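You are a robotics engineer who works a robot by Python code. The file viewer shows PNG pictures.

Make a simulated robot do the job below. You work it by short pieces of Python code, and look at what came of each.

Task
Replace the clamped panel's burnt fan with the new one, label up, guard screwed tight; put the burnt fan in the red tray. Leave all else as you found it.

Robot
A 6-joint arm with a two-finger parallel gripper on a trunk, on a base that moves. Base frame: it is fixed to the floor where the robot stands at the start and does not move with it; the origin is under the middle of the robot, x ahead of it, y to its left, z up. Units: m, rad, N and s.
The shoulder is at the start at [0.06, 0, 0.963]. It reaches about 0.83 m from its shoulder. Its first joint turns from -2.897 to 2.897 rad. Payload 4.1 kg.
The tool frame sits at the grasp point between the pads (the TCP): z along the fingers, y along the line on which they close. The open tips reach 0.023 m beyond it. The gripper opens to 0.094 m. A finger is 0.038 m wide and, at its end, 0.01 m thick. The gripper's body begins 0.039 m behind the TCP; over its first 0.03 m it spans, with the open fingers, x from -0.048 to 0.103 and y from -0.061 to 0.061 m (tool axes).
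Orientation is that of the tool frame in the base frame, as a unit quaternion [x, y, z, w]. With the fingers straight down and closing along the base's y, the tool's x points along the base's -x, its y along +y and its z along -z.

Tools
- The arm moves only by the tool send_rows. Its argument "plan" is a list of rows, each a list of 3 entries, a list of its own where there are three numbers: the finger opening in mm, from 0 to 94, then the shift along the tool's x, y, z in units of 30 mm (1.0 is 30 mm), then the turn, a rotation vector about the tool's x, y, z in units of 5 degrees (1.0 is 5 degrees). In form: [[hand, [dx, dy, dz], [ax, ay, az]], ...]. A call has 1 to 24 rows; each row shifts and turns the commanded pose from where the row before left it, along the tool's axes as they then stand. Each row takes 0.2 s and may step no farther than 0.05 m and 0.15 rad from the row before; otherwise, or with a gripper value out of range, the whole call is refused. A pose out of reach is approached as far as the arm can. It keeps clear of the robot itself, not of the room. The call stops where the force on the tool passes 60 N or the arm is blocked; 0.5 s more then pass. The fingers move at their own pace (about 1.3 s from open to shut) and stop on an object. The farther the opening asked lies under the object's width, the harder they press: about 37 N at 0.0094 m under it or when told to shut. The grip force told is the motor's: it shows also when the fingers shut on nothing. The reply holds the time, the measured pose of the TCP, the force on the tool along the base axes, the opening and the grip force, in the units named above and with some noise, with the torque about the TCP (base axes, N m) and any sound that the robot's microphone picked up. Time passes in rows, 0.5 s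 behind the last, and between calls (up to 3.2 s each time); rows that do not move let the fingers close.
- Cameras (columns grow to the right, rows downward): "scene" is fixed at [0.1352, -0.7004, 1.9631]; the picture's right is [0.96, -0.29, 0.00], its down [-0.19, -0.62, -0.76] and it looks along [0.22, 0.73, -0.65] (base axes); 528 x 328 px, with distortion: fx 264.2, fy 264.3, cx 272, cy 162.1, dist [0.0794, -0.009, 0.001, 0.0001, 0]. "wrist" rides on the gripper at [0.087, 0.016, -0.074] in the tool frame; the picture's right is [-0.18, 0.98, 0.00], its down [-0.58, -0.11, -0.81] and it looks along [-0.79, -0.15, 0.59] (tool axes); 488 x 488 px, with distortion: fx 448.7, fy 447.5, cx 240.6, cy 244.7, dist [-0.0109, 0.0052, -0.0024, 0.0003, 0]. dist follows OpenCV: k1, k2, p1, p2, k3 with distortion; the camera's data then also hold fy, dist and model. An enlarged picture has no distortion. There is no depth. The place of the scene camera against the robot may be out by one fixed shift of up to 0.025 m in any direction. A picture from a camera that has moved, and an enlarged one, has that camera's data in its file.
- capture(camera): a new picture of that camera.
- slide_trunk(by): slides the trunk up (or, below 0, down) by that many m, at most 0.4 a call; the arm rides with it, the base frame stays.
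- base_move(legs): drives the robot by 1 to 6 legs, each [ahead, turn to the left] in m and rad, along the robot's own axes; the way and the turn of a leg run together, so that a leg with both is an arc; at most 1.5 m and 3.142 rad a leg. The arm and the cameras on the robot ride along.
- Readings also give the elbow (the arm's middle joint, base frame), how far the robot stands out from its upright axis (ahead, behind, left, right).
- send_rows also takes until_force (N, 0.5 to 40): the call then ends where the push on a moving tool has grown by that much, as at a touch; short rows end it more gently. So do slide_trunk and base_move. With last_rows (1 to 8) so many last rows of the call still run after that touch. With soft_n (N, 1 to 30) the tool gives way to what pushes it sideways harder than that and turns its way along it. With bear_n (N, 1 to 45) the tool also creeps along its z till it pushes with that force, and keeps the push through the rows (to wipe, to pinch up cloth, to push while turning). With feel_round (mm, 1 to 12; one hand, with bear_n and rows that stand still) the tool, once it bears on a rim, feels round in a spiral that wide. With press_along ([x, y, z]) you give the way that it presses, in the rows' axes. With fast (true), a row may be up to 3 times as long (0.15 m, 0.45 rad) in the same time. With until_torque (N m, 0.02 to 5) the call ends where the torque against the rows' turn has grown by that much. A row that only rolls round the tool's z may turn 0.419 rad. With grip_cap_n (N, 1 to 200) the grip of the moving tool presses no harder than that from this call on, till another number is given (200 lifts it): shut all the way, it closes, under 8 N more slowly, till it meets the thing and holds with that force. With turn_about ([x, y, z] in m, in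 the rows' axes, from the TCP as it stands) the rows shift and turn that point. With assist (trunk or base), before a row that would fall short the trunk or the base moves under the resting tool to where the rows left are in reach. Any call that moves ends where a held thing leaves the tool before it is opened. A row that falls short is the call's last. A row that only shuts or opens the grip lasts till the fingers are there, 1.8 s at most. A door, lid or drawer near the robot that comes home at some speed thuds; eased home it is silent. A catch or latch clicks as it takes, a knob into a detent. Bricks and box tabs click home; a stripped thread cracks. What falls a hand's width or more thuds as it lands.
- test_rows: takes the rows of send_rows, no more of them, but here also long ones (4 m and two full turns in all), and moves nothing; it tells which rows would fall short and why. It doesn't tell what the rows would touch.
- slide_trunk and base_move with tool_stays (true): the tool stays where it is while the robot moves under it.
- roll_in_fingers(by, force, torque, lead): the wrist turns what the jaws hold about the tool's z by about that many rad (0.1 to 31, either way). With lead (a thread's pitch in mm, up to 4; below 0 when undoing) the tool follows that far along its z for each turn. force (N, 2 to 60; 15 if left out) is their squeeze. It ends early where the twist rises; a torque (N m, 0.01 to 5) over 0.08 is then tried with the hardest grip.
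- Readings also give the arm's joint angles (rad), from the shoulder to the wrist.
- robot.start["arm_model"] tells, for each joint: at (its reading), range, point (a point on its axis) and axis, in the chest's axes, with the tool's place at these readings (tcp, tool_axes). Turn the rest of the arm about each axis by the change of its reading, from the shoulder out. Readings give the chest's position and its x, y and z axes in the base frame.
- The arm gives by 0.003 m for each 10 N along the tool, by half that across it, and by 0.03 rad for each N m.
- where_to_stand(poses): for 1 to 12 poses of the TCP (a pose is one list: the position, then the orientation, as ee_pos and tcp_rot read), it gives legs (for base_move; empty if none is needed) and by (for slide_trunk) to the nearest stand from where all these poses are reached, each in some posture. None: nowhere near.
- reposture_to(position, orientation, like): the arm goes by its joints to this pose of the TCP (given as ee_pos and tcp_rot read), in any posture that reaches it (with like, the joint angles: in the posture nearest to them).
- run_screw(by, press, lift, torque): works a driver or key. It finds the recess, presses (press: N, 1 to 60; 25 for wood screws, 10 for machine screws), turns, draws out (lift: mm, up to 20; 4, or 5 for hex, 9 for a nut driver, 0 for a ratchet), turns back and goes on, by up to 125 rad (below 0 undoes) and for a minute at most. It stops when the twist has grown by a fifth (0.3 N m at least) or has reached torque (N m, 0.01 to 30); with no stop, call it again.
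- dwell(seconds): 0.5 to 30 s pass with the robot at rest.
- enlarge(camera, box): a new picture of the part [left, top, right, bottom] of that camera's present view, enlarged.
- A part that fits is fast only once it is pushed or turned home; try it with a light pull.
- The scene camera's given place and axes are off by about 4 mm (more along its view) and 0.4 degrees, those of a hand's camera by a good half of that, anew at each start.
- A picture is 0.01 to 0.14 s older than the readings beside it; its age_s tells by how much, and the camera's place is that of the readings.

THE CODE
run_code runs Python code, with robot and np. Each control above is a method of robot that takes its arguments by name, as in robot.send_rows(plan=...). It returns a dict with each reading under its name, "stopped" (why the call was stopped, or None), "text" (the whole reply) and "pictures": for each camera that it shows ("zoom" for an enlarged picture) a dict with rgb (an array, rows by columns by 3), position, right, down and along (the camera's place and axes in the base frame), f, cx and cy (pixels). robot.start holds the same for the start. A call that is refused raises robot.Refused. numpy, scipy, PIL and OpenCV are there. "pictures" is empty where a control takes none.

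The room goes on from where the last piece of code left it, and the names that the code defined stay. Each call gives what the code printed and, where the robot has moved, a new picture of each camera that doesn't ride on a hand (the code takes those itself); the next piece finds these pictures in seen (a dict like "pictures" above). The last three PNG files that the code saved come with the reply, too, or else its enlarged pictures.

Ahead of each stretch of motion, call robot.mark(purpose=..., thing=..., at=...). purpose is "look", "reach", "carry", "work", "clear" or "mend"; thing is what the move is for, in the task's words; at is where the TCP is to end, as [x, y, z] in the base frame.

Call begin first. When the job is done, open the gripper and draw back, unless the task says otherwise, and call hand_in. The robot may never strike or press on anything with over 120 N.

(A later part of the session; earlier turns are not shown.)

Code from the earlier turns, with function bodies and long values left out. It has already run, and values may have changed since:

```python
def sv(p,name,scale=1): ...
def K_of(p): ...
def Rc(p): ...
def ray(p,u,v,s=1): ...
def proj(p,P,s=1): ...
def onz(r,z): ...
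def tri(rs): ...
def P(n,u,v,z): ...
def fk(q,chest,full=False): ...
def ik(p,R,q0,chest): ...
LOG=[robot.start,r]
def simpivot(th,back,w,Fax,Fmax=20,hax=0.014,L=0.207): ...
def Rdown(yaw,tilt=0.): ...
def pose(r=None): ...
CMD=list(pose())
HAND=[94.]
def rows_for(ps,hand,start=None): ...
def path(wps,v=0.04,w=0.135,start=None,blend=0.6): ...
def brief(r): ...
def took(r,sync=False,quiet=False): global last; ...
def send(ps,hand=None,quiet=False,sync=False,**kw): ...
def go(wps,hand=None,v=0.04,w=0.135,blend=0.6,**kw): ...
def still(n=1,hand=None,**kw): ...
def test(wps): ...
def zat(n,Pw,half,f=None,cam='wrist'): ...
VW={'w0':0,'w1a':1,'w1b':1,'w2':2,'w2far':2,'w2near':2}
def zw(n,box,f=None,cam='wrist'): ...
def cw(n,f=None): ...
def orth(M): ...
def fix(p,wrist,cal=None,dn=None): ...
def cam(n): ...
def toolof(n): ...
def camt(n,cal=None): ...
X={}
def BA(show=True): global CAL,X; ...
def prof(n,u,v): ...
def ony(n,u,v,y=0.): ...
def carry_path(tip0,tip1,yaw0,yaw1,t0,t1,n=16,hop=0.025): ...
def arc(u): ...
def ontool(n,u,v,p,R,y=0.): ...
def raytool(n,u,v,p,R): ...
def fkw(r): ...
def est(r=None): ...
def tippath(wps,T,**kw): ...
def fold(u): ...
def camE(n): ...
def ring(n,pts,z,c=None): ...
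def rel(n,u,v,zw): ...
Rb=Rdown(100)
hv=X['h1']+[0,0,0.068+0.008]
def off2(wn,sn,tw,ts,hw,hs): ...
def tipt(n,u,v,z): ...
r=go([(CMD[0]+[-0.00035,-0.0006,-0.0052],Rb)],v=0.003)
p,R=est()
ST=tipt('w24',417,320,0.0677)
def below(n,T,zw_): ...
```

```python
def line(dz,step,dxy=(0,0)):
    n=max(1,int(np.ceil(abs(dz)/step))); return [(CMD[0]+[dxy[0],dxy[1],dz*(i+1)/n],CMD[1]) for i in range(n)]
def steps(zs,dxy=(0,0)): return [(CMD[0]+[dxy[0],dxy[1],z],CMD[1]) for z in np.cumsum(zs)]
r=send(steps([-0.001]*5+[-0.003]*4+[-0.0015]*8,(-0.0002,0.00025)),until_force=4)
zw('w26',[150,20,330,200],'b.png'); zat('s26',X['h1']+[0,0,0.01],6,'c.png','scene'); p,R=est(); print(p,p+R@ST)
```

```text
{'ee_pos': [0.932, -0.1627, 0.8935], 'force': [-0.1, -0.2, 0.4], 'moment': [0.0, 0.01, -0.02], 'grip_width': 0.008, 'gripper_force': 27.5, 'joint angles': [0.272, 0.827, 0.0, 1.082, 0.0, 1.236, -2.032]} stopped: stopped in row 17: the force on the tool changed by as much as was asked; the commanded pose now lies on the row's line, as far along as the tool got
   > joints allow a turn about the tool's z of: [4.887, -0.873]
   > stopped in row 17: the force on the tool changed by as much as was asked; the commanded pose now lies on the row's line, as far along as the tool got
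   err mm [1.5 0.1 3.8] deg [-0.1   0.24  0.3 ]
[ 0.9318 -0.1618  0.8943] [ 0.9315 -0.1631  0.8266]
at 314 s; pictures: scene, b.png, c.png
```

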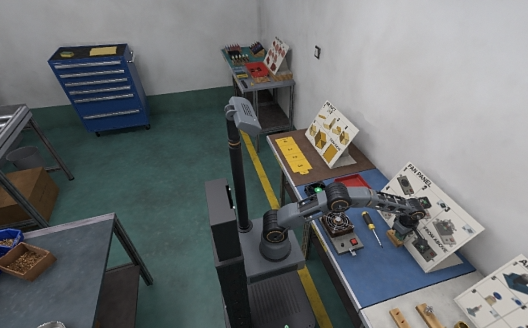

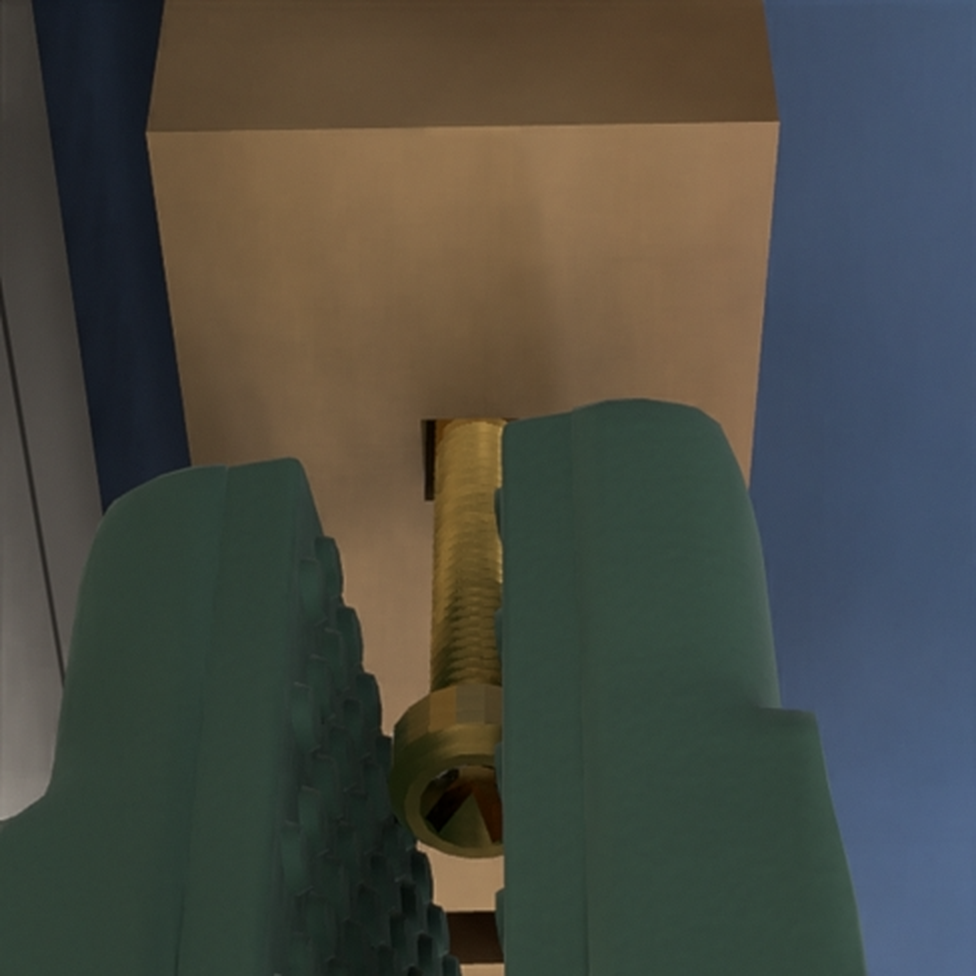

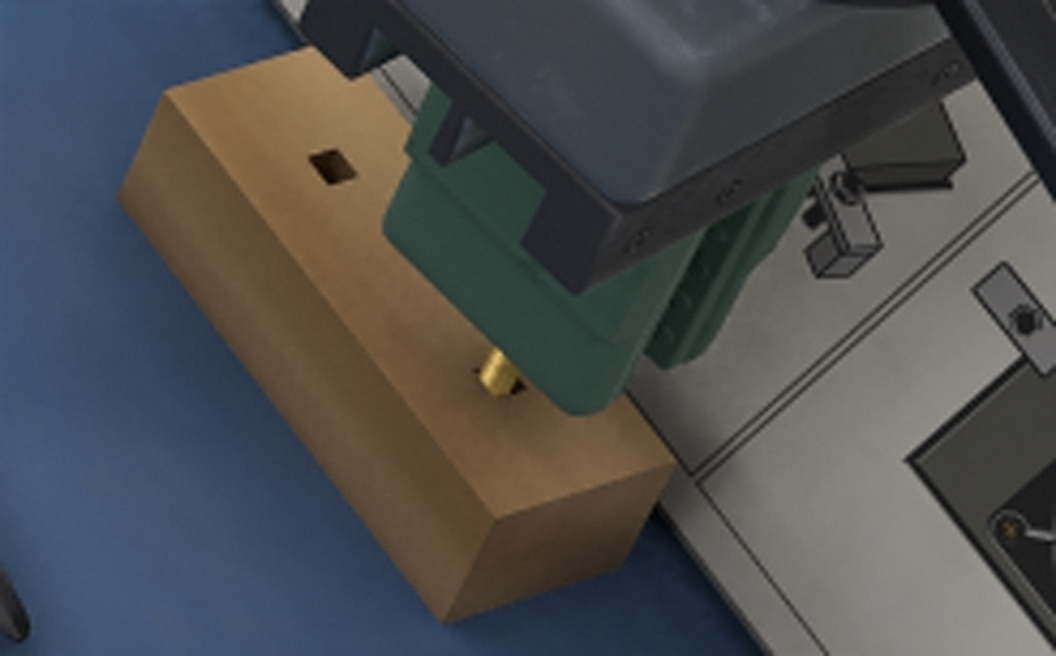

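```python
B1=est(); CMD[:]=est()
robot.mark(purpose='clear',thing='guard screw',at=(CMD[0]+[0,0,0.03]).round(4).tolist())
r=still(1,hand=19,quiet=True); zw('w27',[190,110,310,230],'b.png')
Rs=Rdown(30); g=np.r_[X['sN'][:2],0.9027]
robot.mark(purpose='reach',thing='guard screw',at=g.round(4).tolist())
r=go([(CMD[0]+[0,0,0.022],CMD[1]),([0.89,-0.13,0.94],Rdown(93)),(g+[0.035,-0.025,0.035],Rdown(35)),(g+[0,0,0.022],Rs),(g+[0,0,0.010],Rs)],v=0.035,blend=0.3)
zat('w28',X['sN']+[0,0,0.002],60,'a.png'); print(est()[0],proj(camt('w28'),[[0,0,est()[0][2]-0.8848]],2))
```

```text
{'ee_pos': [0.6458, 0.0526, 0.9116], 'force': [0.2, -0.6, 0.0], 'moment': [-0.01, 0.01, 0.0], 'grip_width': 0.0189, 'gripper_force': 0.0, 'joint angles': [-0.201, -0.117, 0.0, 2.386, 0.0, 0.873, -0.323]} stopped: None
   > joints allow a turn about the tool's z of: [3.316, -2.618]
   err mm [-0.1  0.6 -1.1] deg [ 0.    0.   -0.34]
[0.6463 0.0527 0.9127] [[500.4785 527.6201]]
at 317 s; pictures: scene, b.png, a.png
```

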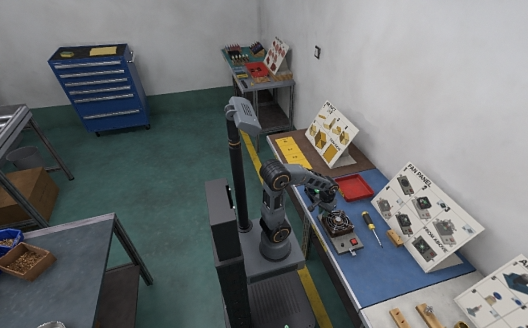

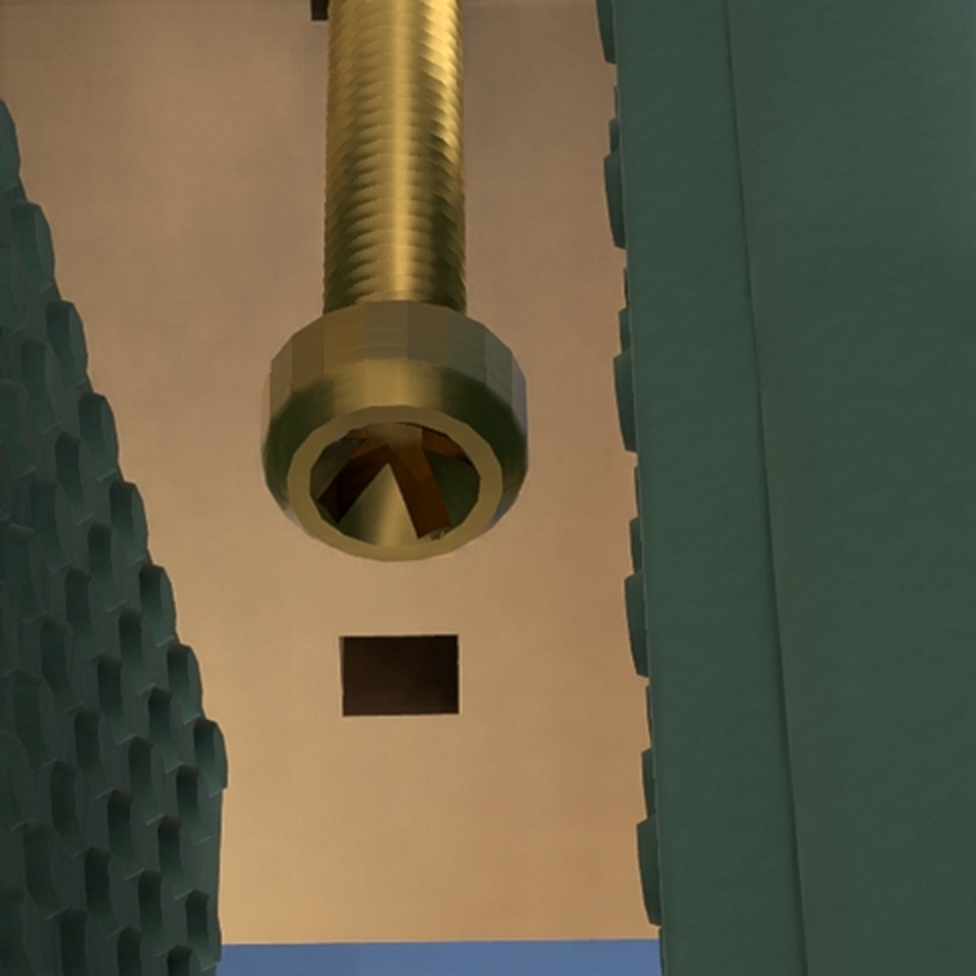

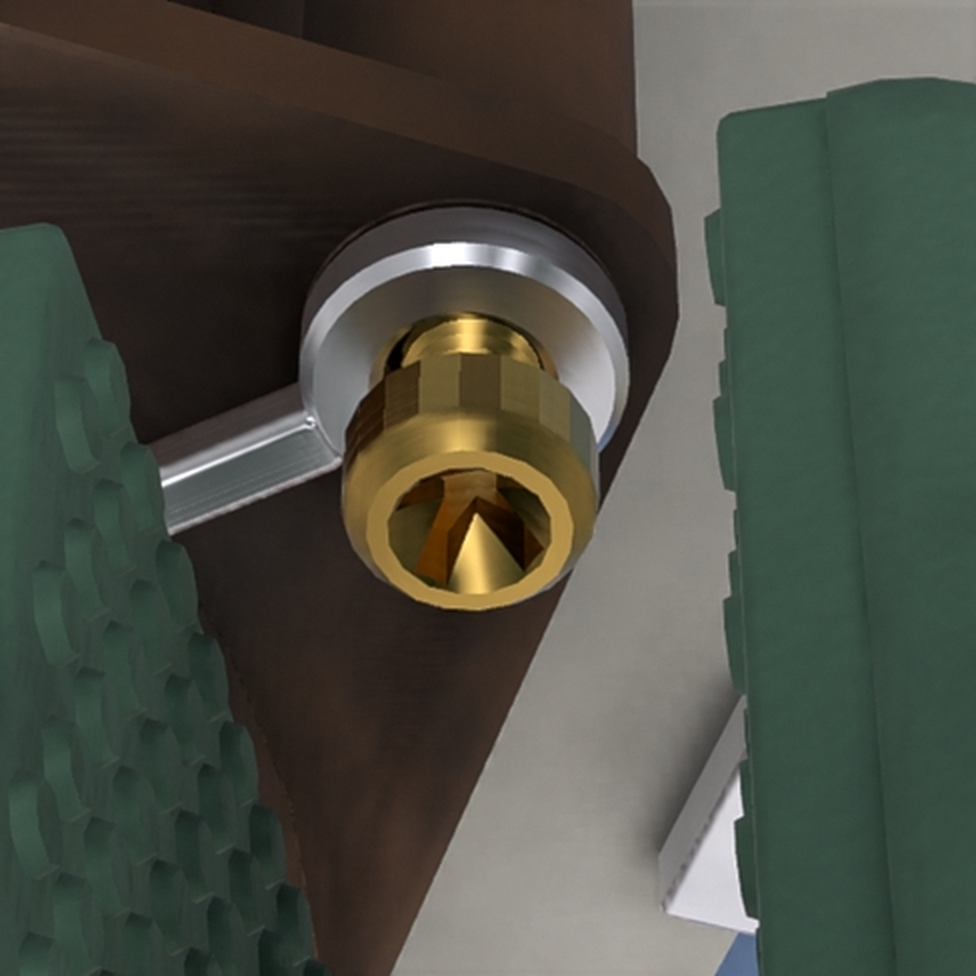

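```python
def headpos(n,pts,dia=None):
    """head-top centre in the tool frame from its rim's size"""
    c=camt(n); c0,d0=ring(n,pts,0.02,c); dia=dia or HD
    z=c['position'][2]+(0.02-c['position'][2])*dia/d0; return np.r_[ring(n,pts,z,c)[0],z]
HD=ring('w21s',[(393,550),(486,484),(579,550),(486,617)],0.0177,camt('w21s'))[1]; print(HD)
print(headpos('w19s',[(364,570),(484,481),(604,572),(484,666)]),headpos('w27',[(287,483),(394,406),(502,483),(394,561)]))
h=headpos('w28',[(366,530),(470,451),(574,530),(470,610)]); print(h,rel('w28',470,530,0.8848))
dlt=rel('w28',470,530,0.8848)
r=go([(CMD[0]+[dlt[0]*.8,dlt[1]*.8,-0.004],Rs),(CMD[0]+[dlt[0]*.8,dlt[1]*.8,-0.0102],Rs)],v=0.003,until_force=4)
zat('w29',X['sN']+[0,0,0.002],60,'a.png'); print(est()[0],proj(camt('w29'),[[0,0,est()[0][2]-0.8848]],2))
```

```text
0.007277083340672555
[-0.0025 -0.001   0.0308] [-0.0007  0.      0.0186]
[ 0.0006 -0.001   0.0271] [ 0.0004 -0.001  -0.0279]
{'ee_pos': [0.6464, 0.0522, 0.9014], 'force': [-0.1, -0.5, 1.5], 'moment': [-0.05, -0.02, 0.02], 'grip_width': 0.0189, 'gripper_force': 0.1, 'joint angles': [-0.199, -0.096, 0.0, 2.4, -0.003, 0.836, -0.323]} stopped: stopped in row 5: the force on the tool changed by as much as was asked; the commanded pose now lies on the row's line, as far along as the tool got
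   > joints allow a turn about the tool's z of: [3.316, -2.618]
   > stopped in row 5: the force on the tool changed by as much as was asked; the commanded pose now lies on the row's line, as far along as the tool got
   err mm [ 0.2  1.  -1.1] deg [-0.08 -0.14 -0.34]
[0.6467 0.0519 0.9028] [[471.0965 511.0271]]
at 319 s; pictures: scene, a.png
```

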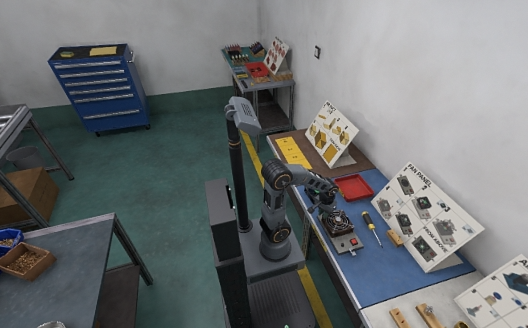

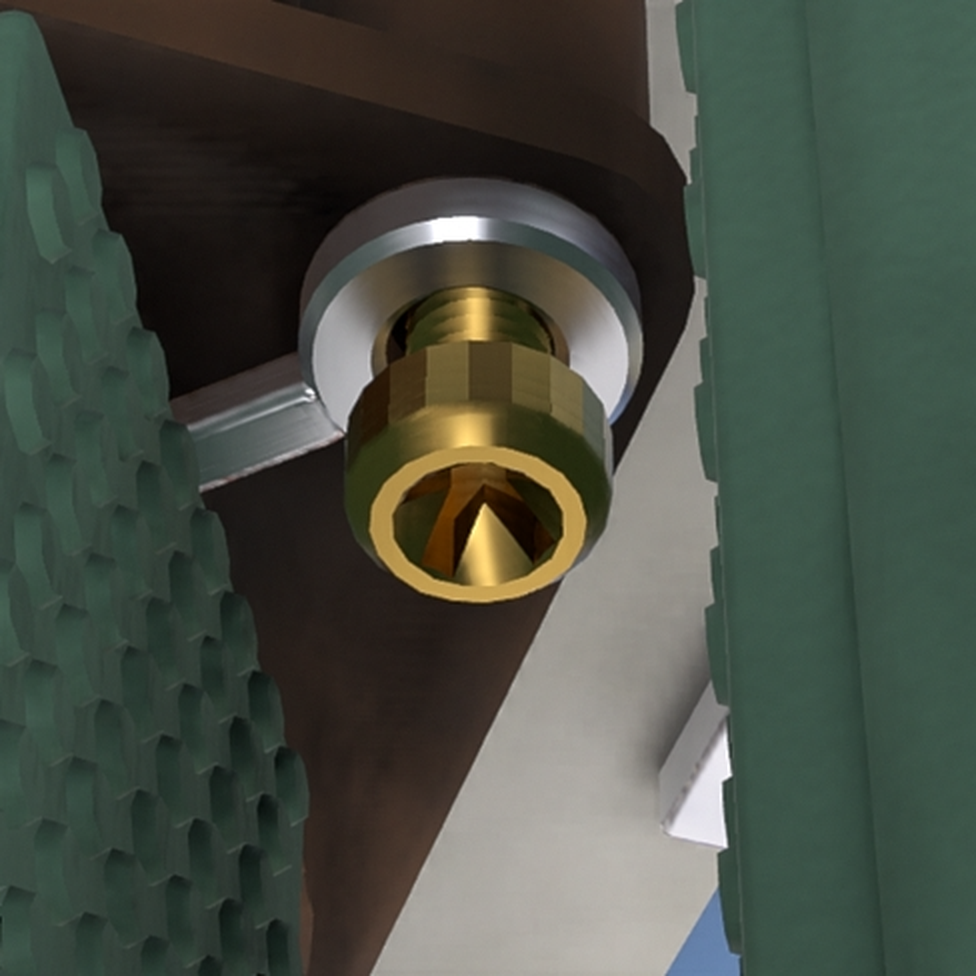

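```python
print(headpos('w29',[(370,524),(478,446),(587,524),(478,603)]))
CMD[:]=est()
robot.mark(purpose='work',thing='guard screw',at=(CMD[0]+[0,0,0.005]).round(4).tolist())
r=go([(CMD[0]+[0,0,0.0008],CMD[1])],hand=16)
r=robot.roll_in_fingers(by=-20,force=15,lead=-0.8); took(r,True); print(r['tcp_rot'],est()[0])
zw('w30',[150,20,330,200],'a.png'); zat('s30',X['sN']+[0,0,0.005],8,'b.png','scene')
```

```text
[0.0002 0.0003 0.0171]
{'ee_pos': [0.6464, 0.0522, 0.9015], 'force': [-0.1, -0.2, 0.7], 'moment': [-0.02, -0.03, 0.03], 'grip_width': 0.016, 'gripper_force': 0.1, 'joint angles': [-0.199, -0.096, 0.0, 2.4, -0.003, 0.836, -0.323]} stopped: None
   > joints allow a turn about the tool's z of: [3.316, -2.618]
   err mm [-0.3  0.3 -2.1] deg [-0.11  0.05 -0.  ]
{'ee_pos': [0.6465, 0.0527, 0.9059], 'force': [-0.4, 0.1, -0.3], 'moment': [-0.02, 0.0, -0.01], 'grip_width': 0.0082, 'gripper_force': 25.0, 'joint angles': [-0.199, -0.105, 0.0, 2.395, 0.0, 0.85, -2.599]} stopped: it has come off its thread and is still held
   > fingers rolled: -2.269
   > strokes: 2
   > stopped: it has come off its thread and is still held
[0.985, -0.174, 0.001, -0.001] [0.6465 0.0523 0.9056]
at 326 s; pictures: scene, a.png, b.png
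```

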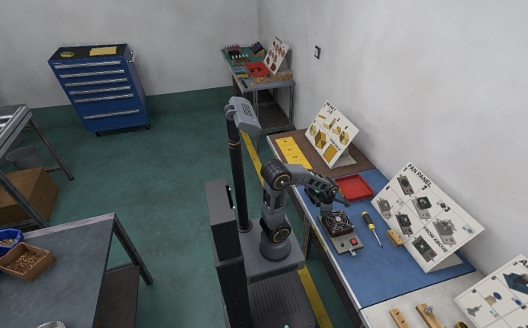

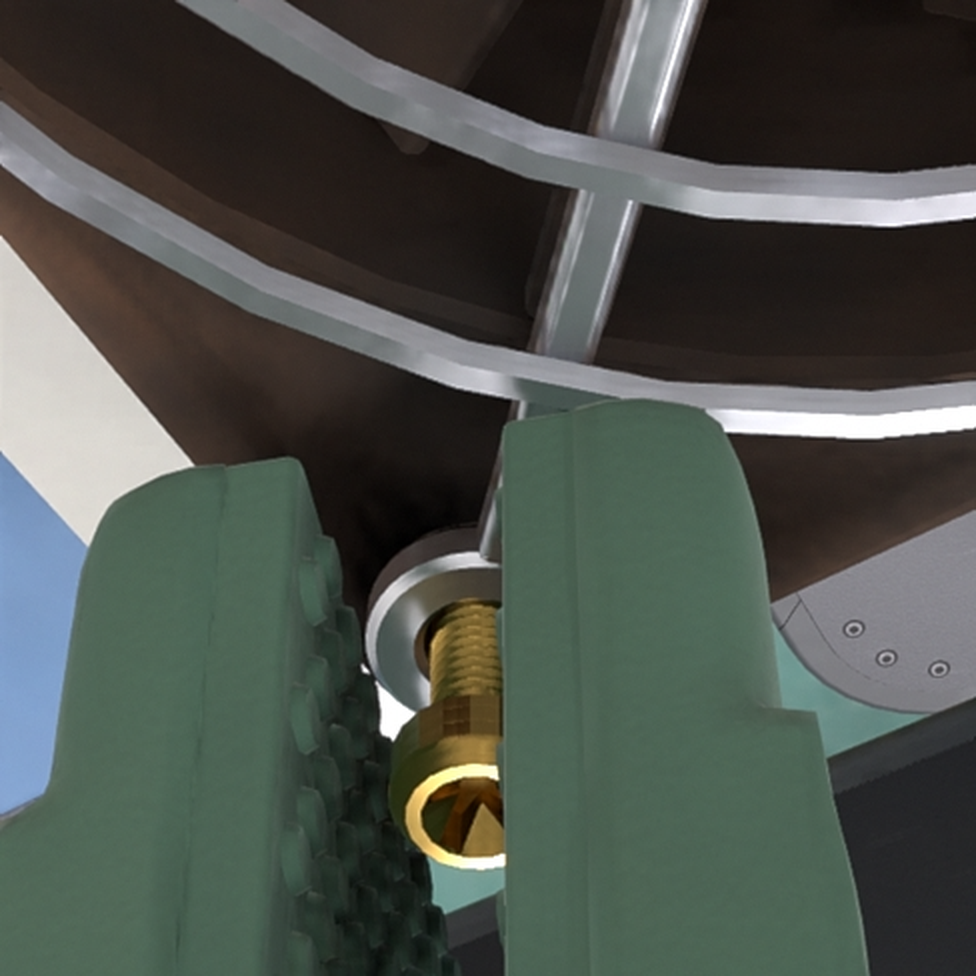

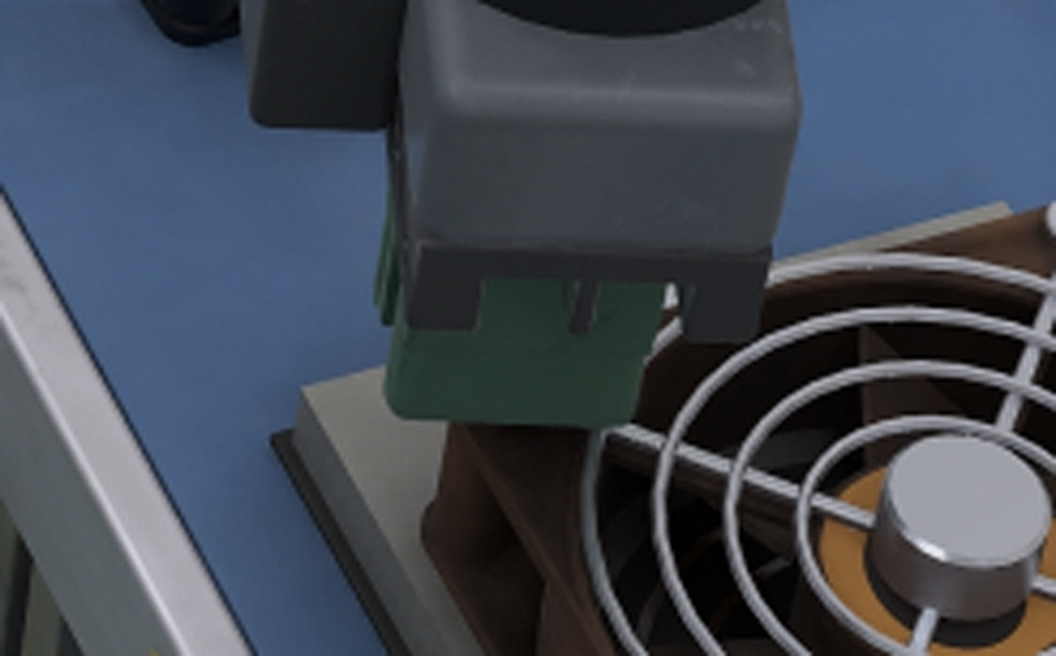

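```python
CMD[:]=est(); HAND[0]=0
robot.mark(purpose='carry',thing='guard screw',at=(X['h2']+[0,0,0.046]).round(4).tolist())
r=go([(CMD[0]+[0,0,0.05],CMD[1])],v=0.008,until_force=8)
zw('w31',[150,20,330,200],'a.png'); zat('s31',X['knob'],14,'b.png','scene')
print(est(LOG[VW['w27']])[0]+rel('w27',400,675,0.8482),est(LOG[VW['w25']])[0]+rel('w25',475,421,0.8482))
```

```text
{'ee_pos': [0.6459, 0.052, 0.9559], 'force': [-0.3, -0.3, 0.3], 'moment': [0.03, 0.0, 0.0], 'grip_width': 0.0082, 'gripper_force': 25.2, 'joint angles': [-0.197, -0.202, 0.0, 2.316, 0.0, 1.026, -2.601]} stopped: None
   > joints allow a turn about the tool's z of: [5.585, -0.349]
   err mm [-0.6 -0.3  0.3] deg [ 0.08 -0.05  0.02]
[ 0.9314 -0.1222  0.8482] [ 0.9318 -0.1629  0.8482]
at 328 s; pictures: scene, a.png, b.png
```

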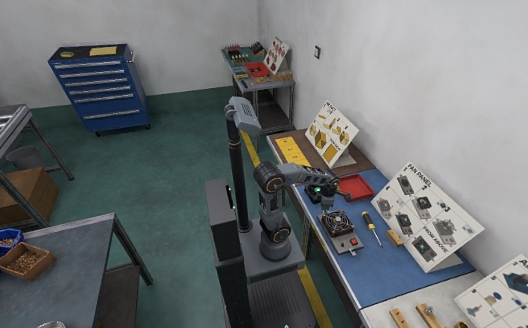

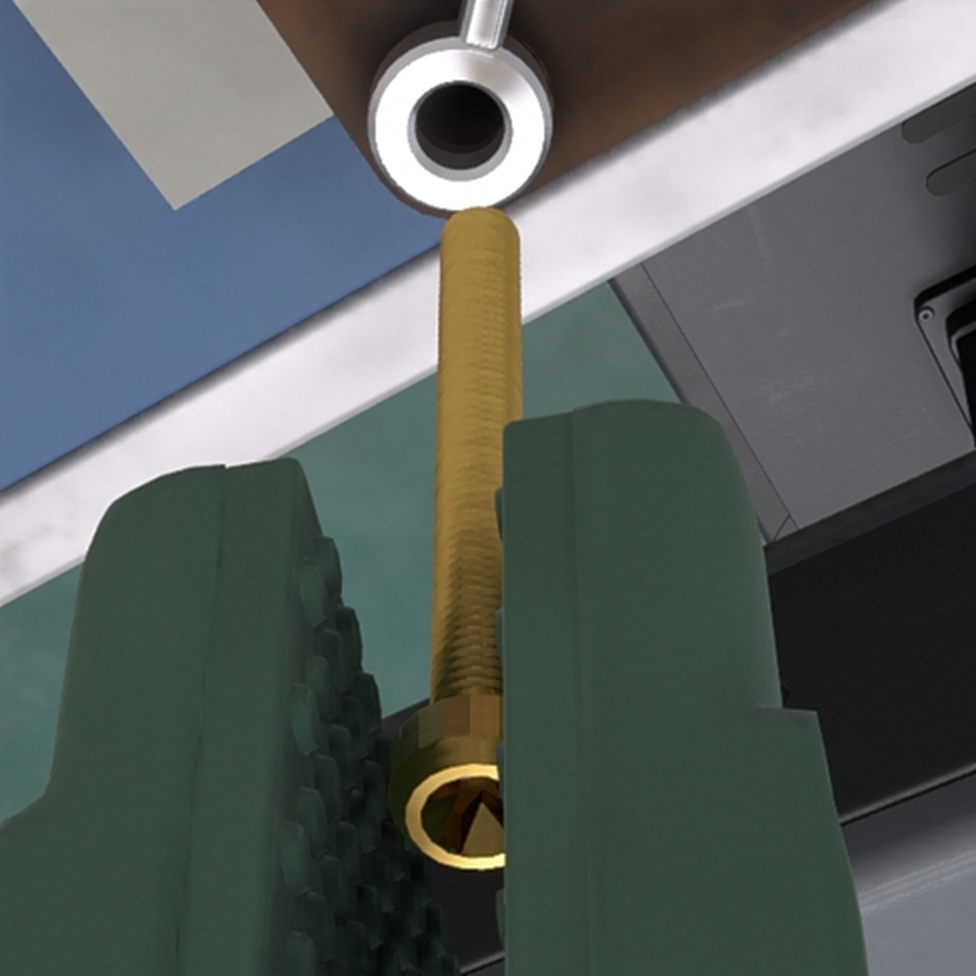

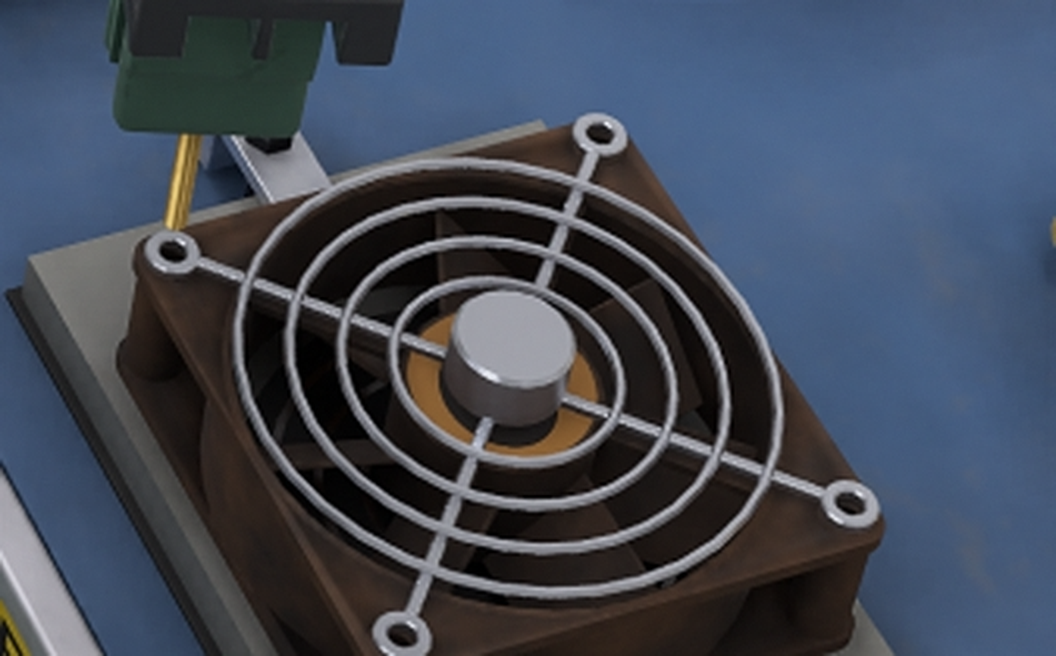

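```python
ST=tipt('w31',480,241,0.0667); print(ST)
hv=np.array([0.9314,-0.1226,0.8482+0.004])-Rb@ST-[0.001,0.001,0]
r=go([(CMD[0]+[0.025,-0.008,0.014],Rdown(155)),([0.78,-0.035,0.97],Rdown(128)),(hv+[-0.015,0.008,0.02],Rb),(hv+[0,0,0.006],Rb),(hv,Rb)],v=0.03,blend=0.3)
zw('w32',[200,25,280,105],'b.png'); zat('s32',X['h2']+[0,0,0.01],6,'c.png','scene'); p,R=est(); print(p)
print(below('w32',ST,0.8482))
```

```text
[0.0012 0.0003 0.0667]
{'ee_pos': [0.93, -0.1238, 0.9207], 'force': [0.4, 1.0, 1.0], 'moment': [0.0, 0.01, -0.01], 'grip_width': 0.0082, 'gripper_force': 24.6, 'joint angles': [0.209, 0.757, 0.0, 1.119, 0.003, 1.265, -1.967]} stopped: None
   > joints allow a turn about the tool's z of: [4.887, -1.047]
   err mm [-0.5 -1.4  1.8] deg [0.16 0.01 0.3 ]
[ 0.9306 -0.1235  0.9212]
[[469.538  480.0919]
 [470.1281 351.8338]]
at 331 s; pictures: scene, b.png, c.png
```

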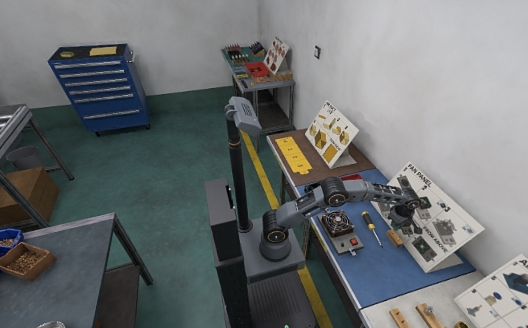

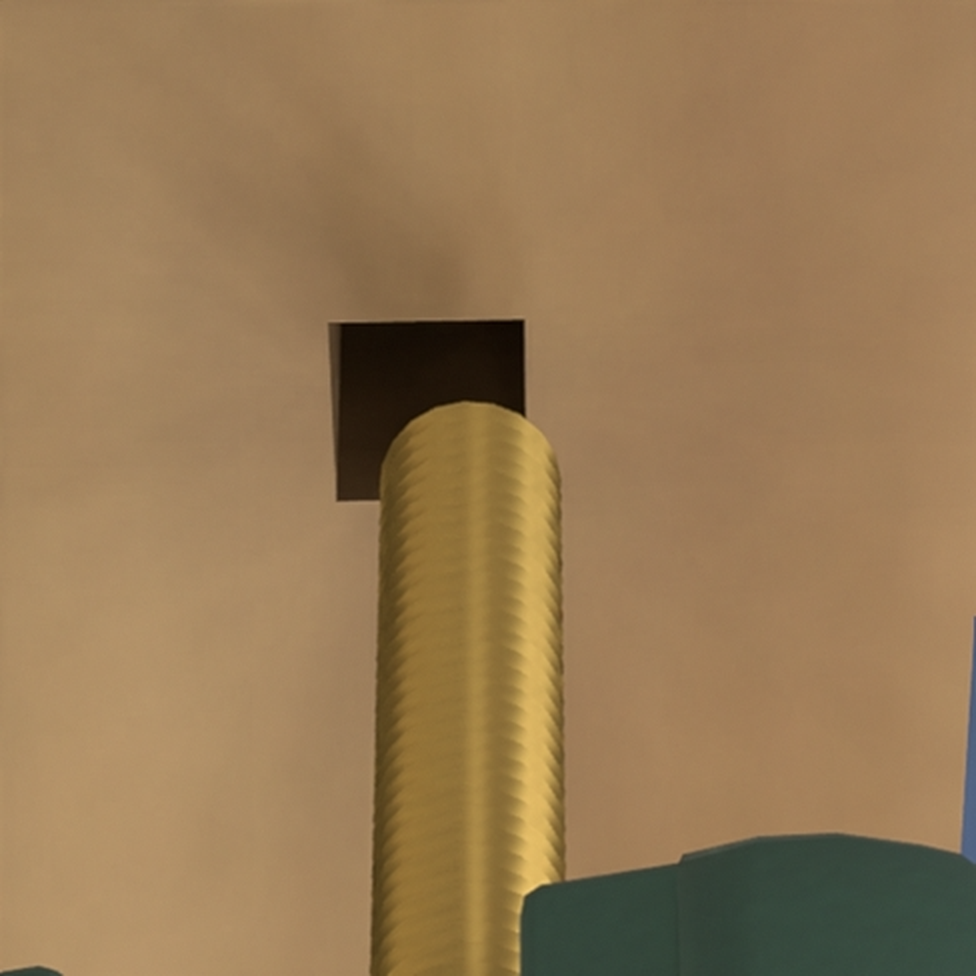

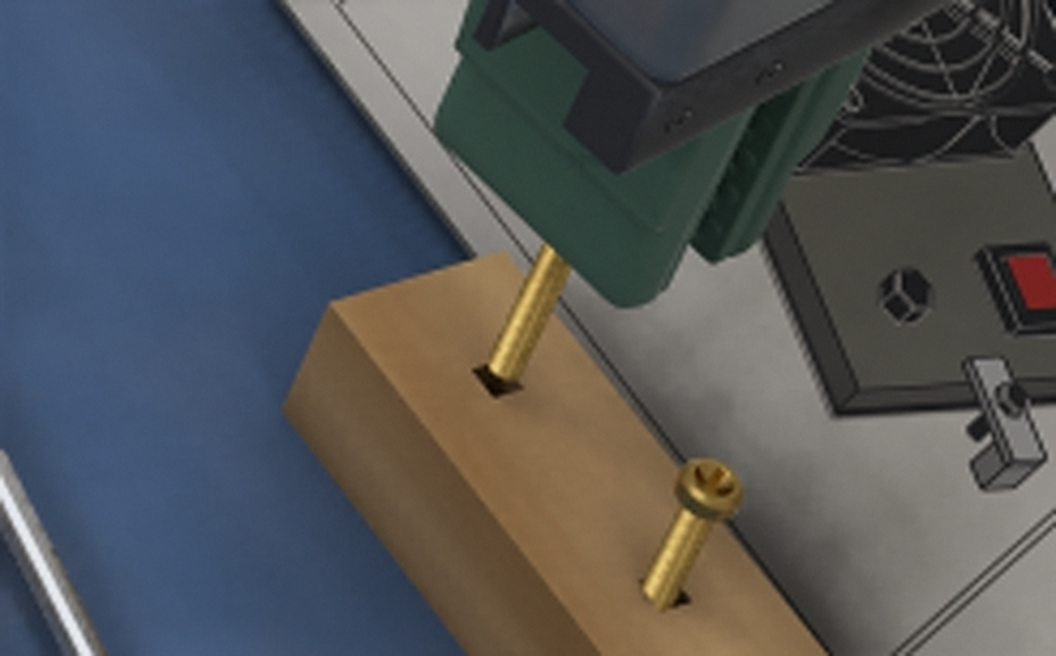

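```python
d=off2('w32','s32',(470,479),(506,369),(430,411),(497.5,380.5))
p,R=est(); d2=rel('w32',430,411,0.8482)-R@ST; print(d2*1000)
dd=(d+d2)/2
r=go([(CMD[0]+[dd[0],dd[1],-0.0035],Rb)],v=0.003)
zw('w33',[200,25,280,105],'b.png'); zat('s33',X['h2']+[0,0,0.01],6,'c.png','scene'); p,R=est(); print(p)
print(below('w33',ST,0.8482))
```

```text
tip [ 0.9294 -0.1239  0.8536] [0.6, 0.6] hole [ 0.9306 -0.1226  0.8483] [0.52, 0.52] hole-tip mm [ 1.18  1.31 -5.33]
[ 1.1598  1.8048 -6.3449]
{'ee_pos': [0.932, -0.1217, 0.9179], 'force': [-0.4, -0.3, -1.0], 'moment': [-0.04, -0.04, -0.01], 'grip_width': 0.0082, 'gripper_force': 24.7, 'joint angles': [0.206, 0.764, 0.0, 1.119, 0.003, 1.258, -1.955]} stopped: None
   > joints allow a turn about the tool's z of: [4.887, -1.047]
   err mm [ 0.4 -0.8  2.5] deg [ 0.24  0.1  -0.18]
[ 0.9318 -0.1221  0.9173]
[[469.538  480.0919]
 [469.7576 431.7303]]
at 332 s; pictures: scene, b.png, c.png
```

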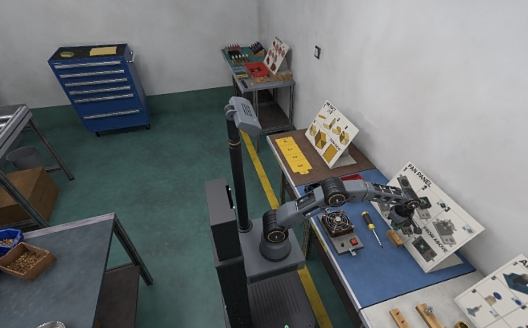

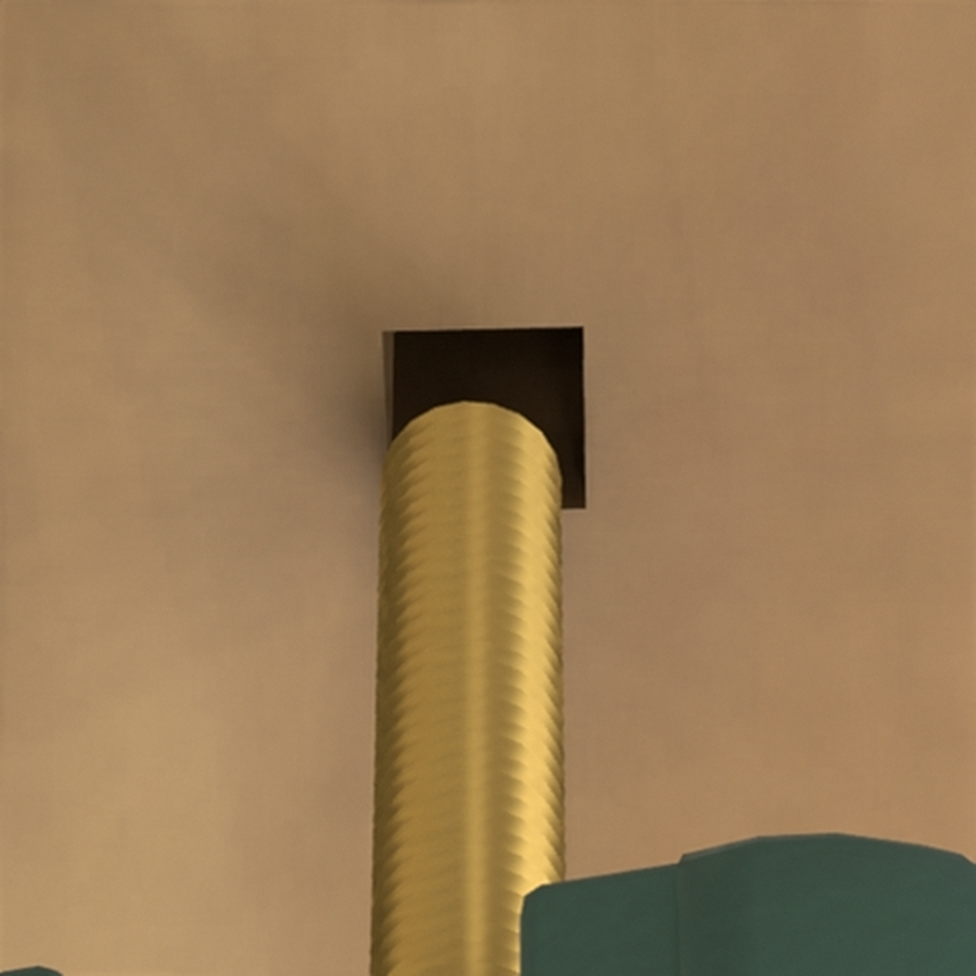

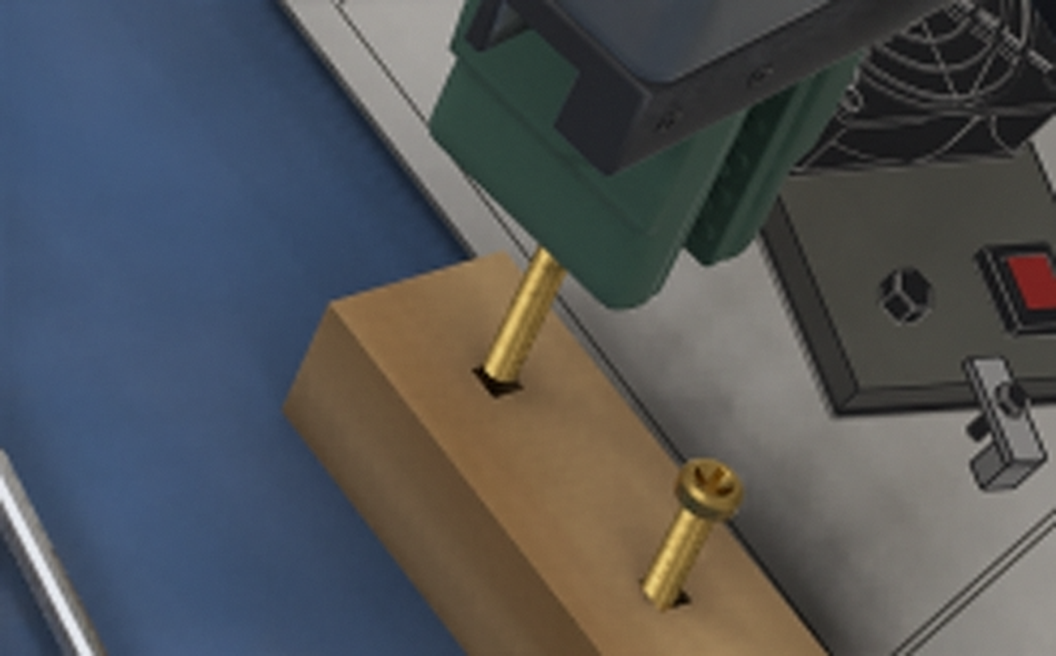

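```python
d=off2('w33','s33',(470,479),(501.5,370),(485,419),(497.5,380.5))
p,R=est(); d2=rel('w33',485,419,0.8482)-R@ST; print(d2*1000); dd=(d+d2)/2
r=send(steps([-0.001]*5+[-0.003]*4+[-0.0015]*6,dd[:2]*0.9),until_force=4)
zw('w34',[150,20,330,200],'b.png'); zat('s34',X['h2']+[0,0,0.01],6,'c.png','scene'); p,R=est(); print(p,p+R@ST)
```

```text
tip [ 0.9305 -0.1226  0.8508] [0.4, 0.4] hole [ 0.9301 -0.1231  0.8488] [0.33, 0.33] hole-tip mm [-0.41 -0.49 -1.98]
[-0.4301 -0.3783 -2.3561]
{'ee_pos': [0.9302, -0.1216, 0.8929], 'force': [0.0, -0.6, 0.8], 'moment': [-0.01, 0.0, -0.01], 'grip_width': 0.0082, 'gripper_force': 24.9, 'joint angles': [0.206, 0.782, 0.0, 1.164, 0.003, 1.197, -1.955]} stopped: stopped in row 15: the force on the tool changed by as much as was asked; the commanded pose now lies on the row's line, as far along as the tool got
   > joints allow a turn about the tool's z of: [4.887, -1.047]
   > stopped in row 15: the force on the tool changed by as much as was asked; the commanded pose now lies on the row's line, as far along as the tool got
   err mm [-1.1 -0.3  3.5] deg [ 0.24  0.1  -0.18]
[ 0.9301 -0.1217  0.8931] [ 0.9299 -0.1227  0.8264]
at 336 s; pictures: scene, b.png, c.png
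```

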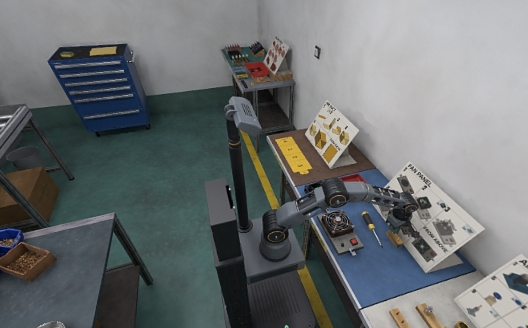

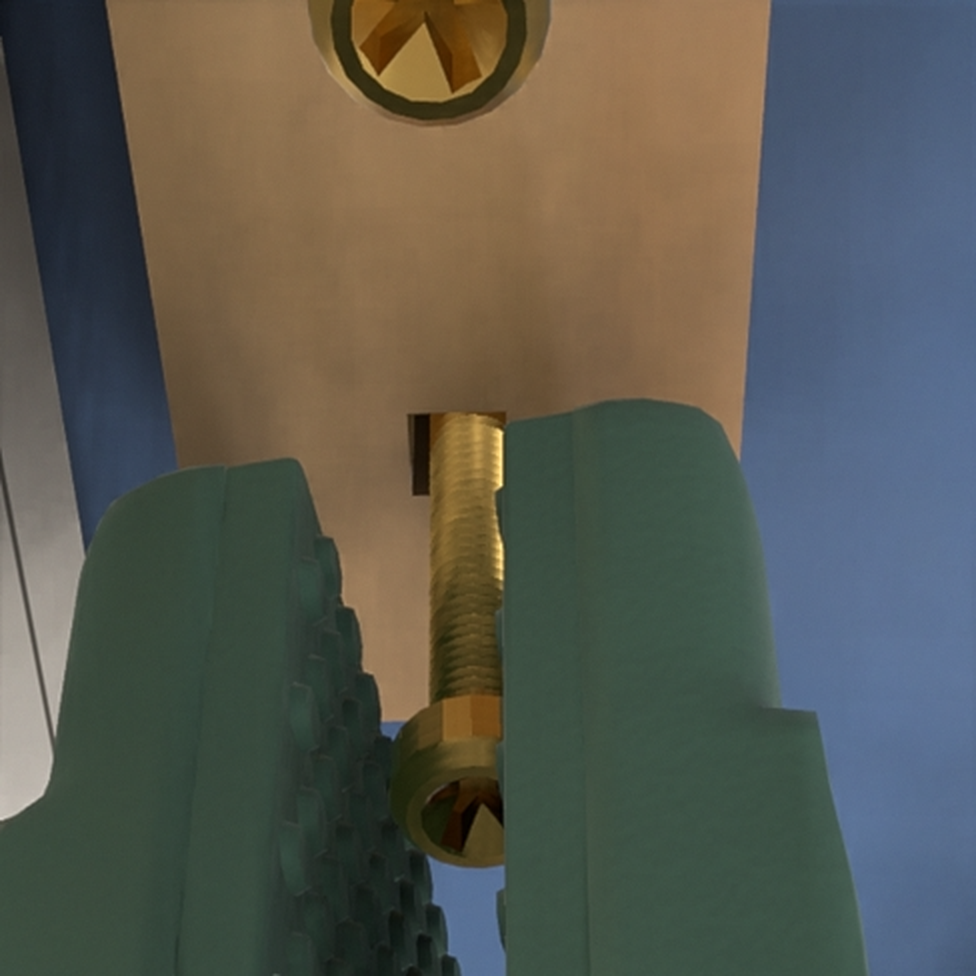

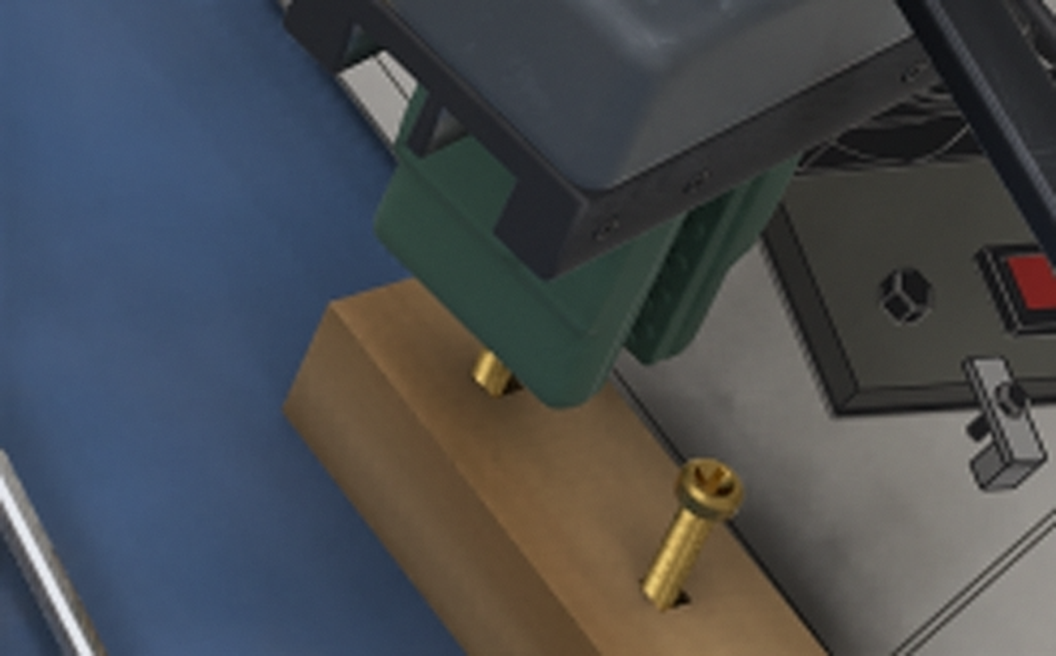

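```python
B2=est(); CMD[:]=est()
robot.mark(purpose='clear',thing='guard screw',at=(CMD[0]+[0,0,0.03]).round(4).tolist())
r=still(1,hand=19,quiet=True); zw('w35',[190,110,310,230])
kn=onz(ray(cam('s31'),514,334,2),0.8895); print(kn)
Rg=Rdown(90.5); g=np.r_[kn[:2]+[0.0004,0.0],0.9045]
robot.mark(purpose='reach',thing='guard',at=g.round(4).tolist())
ps=path([(CMD[0]+[0,0,0.022],CMD[1]),([0.89,-0.10,0.938],Rdown(98)),(g+[0.03,-0.015,0.035],Rg),(g+[0,0,0.022],Rg),(g+[0,0,0.006],Rg)],v=0.035,blend=0.3)
r=send(ps,[19]+[40]*(len(ps)-1))
cw('W36','a.png'); zat('s36',X['knob'],16,'b.png','scene'); print(est()[0],proj(camt('W36'),[[0,0,est()[0][2]-0.8895]],2))
```

```text
[0.6996 0.0012 0.8895]
{'ee_pos': [0.6997, 0.0, 0.9087], 'force': [0.6, 0.6, 0.2], 'moment': [0.01, -0.02, -0.02], 'grip_width': 0.04, 'gripper_force': 0.2, 'joint angles': [-0.014, 0.04, 0.0, 2.229, -0.009, 0.871, -1.569]} stopped: None
   > joints allow a turn about the tool's z of: [4.538, -1.396]
   err mm [-0.3 -1.2 -1.8] deg [-0.4  -0.08  0.07]
[ 0.7009 -0.0002  0.9086] [[476.3985 333.5419]]
at 339 s; pictures: scene, a.png, b.png
```

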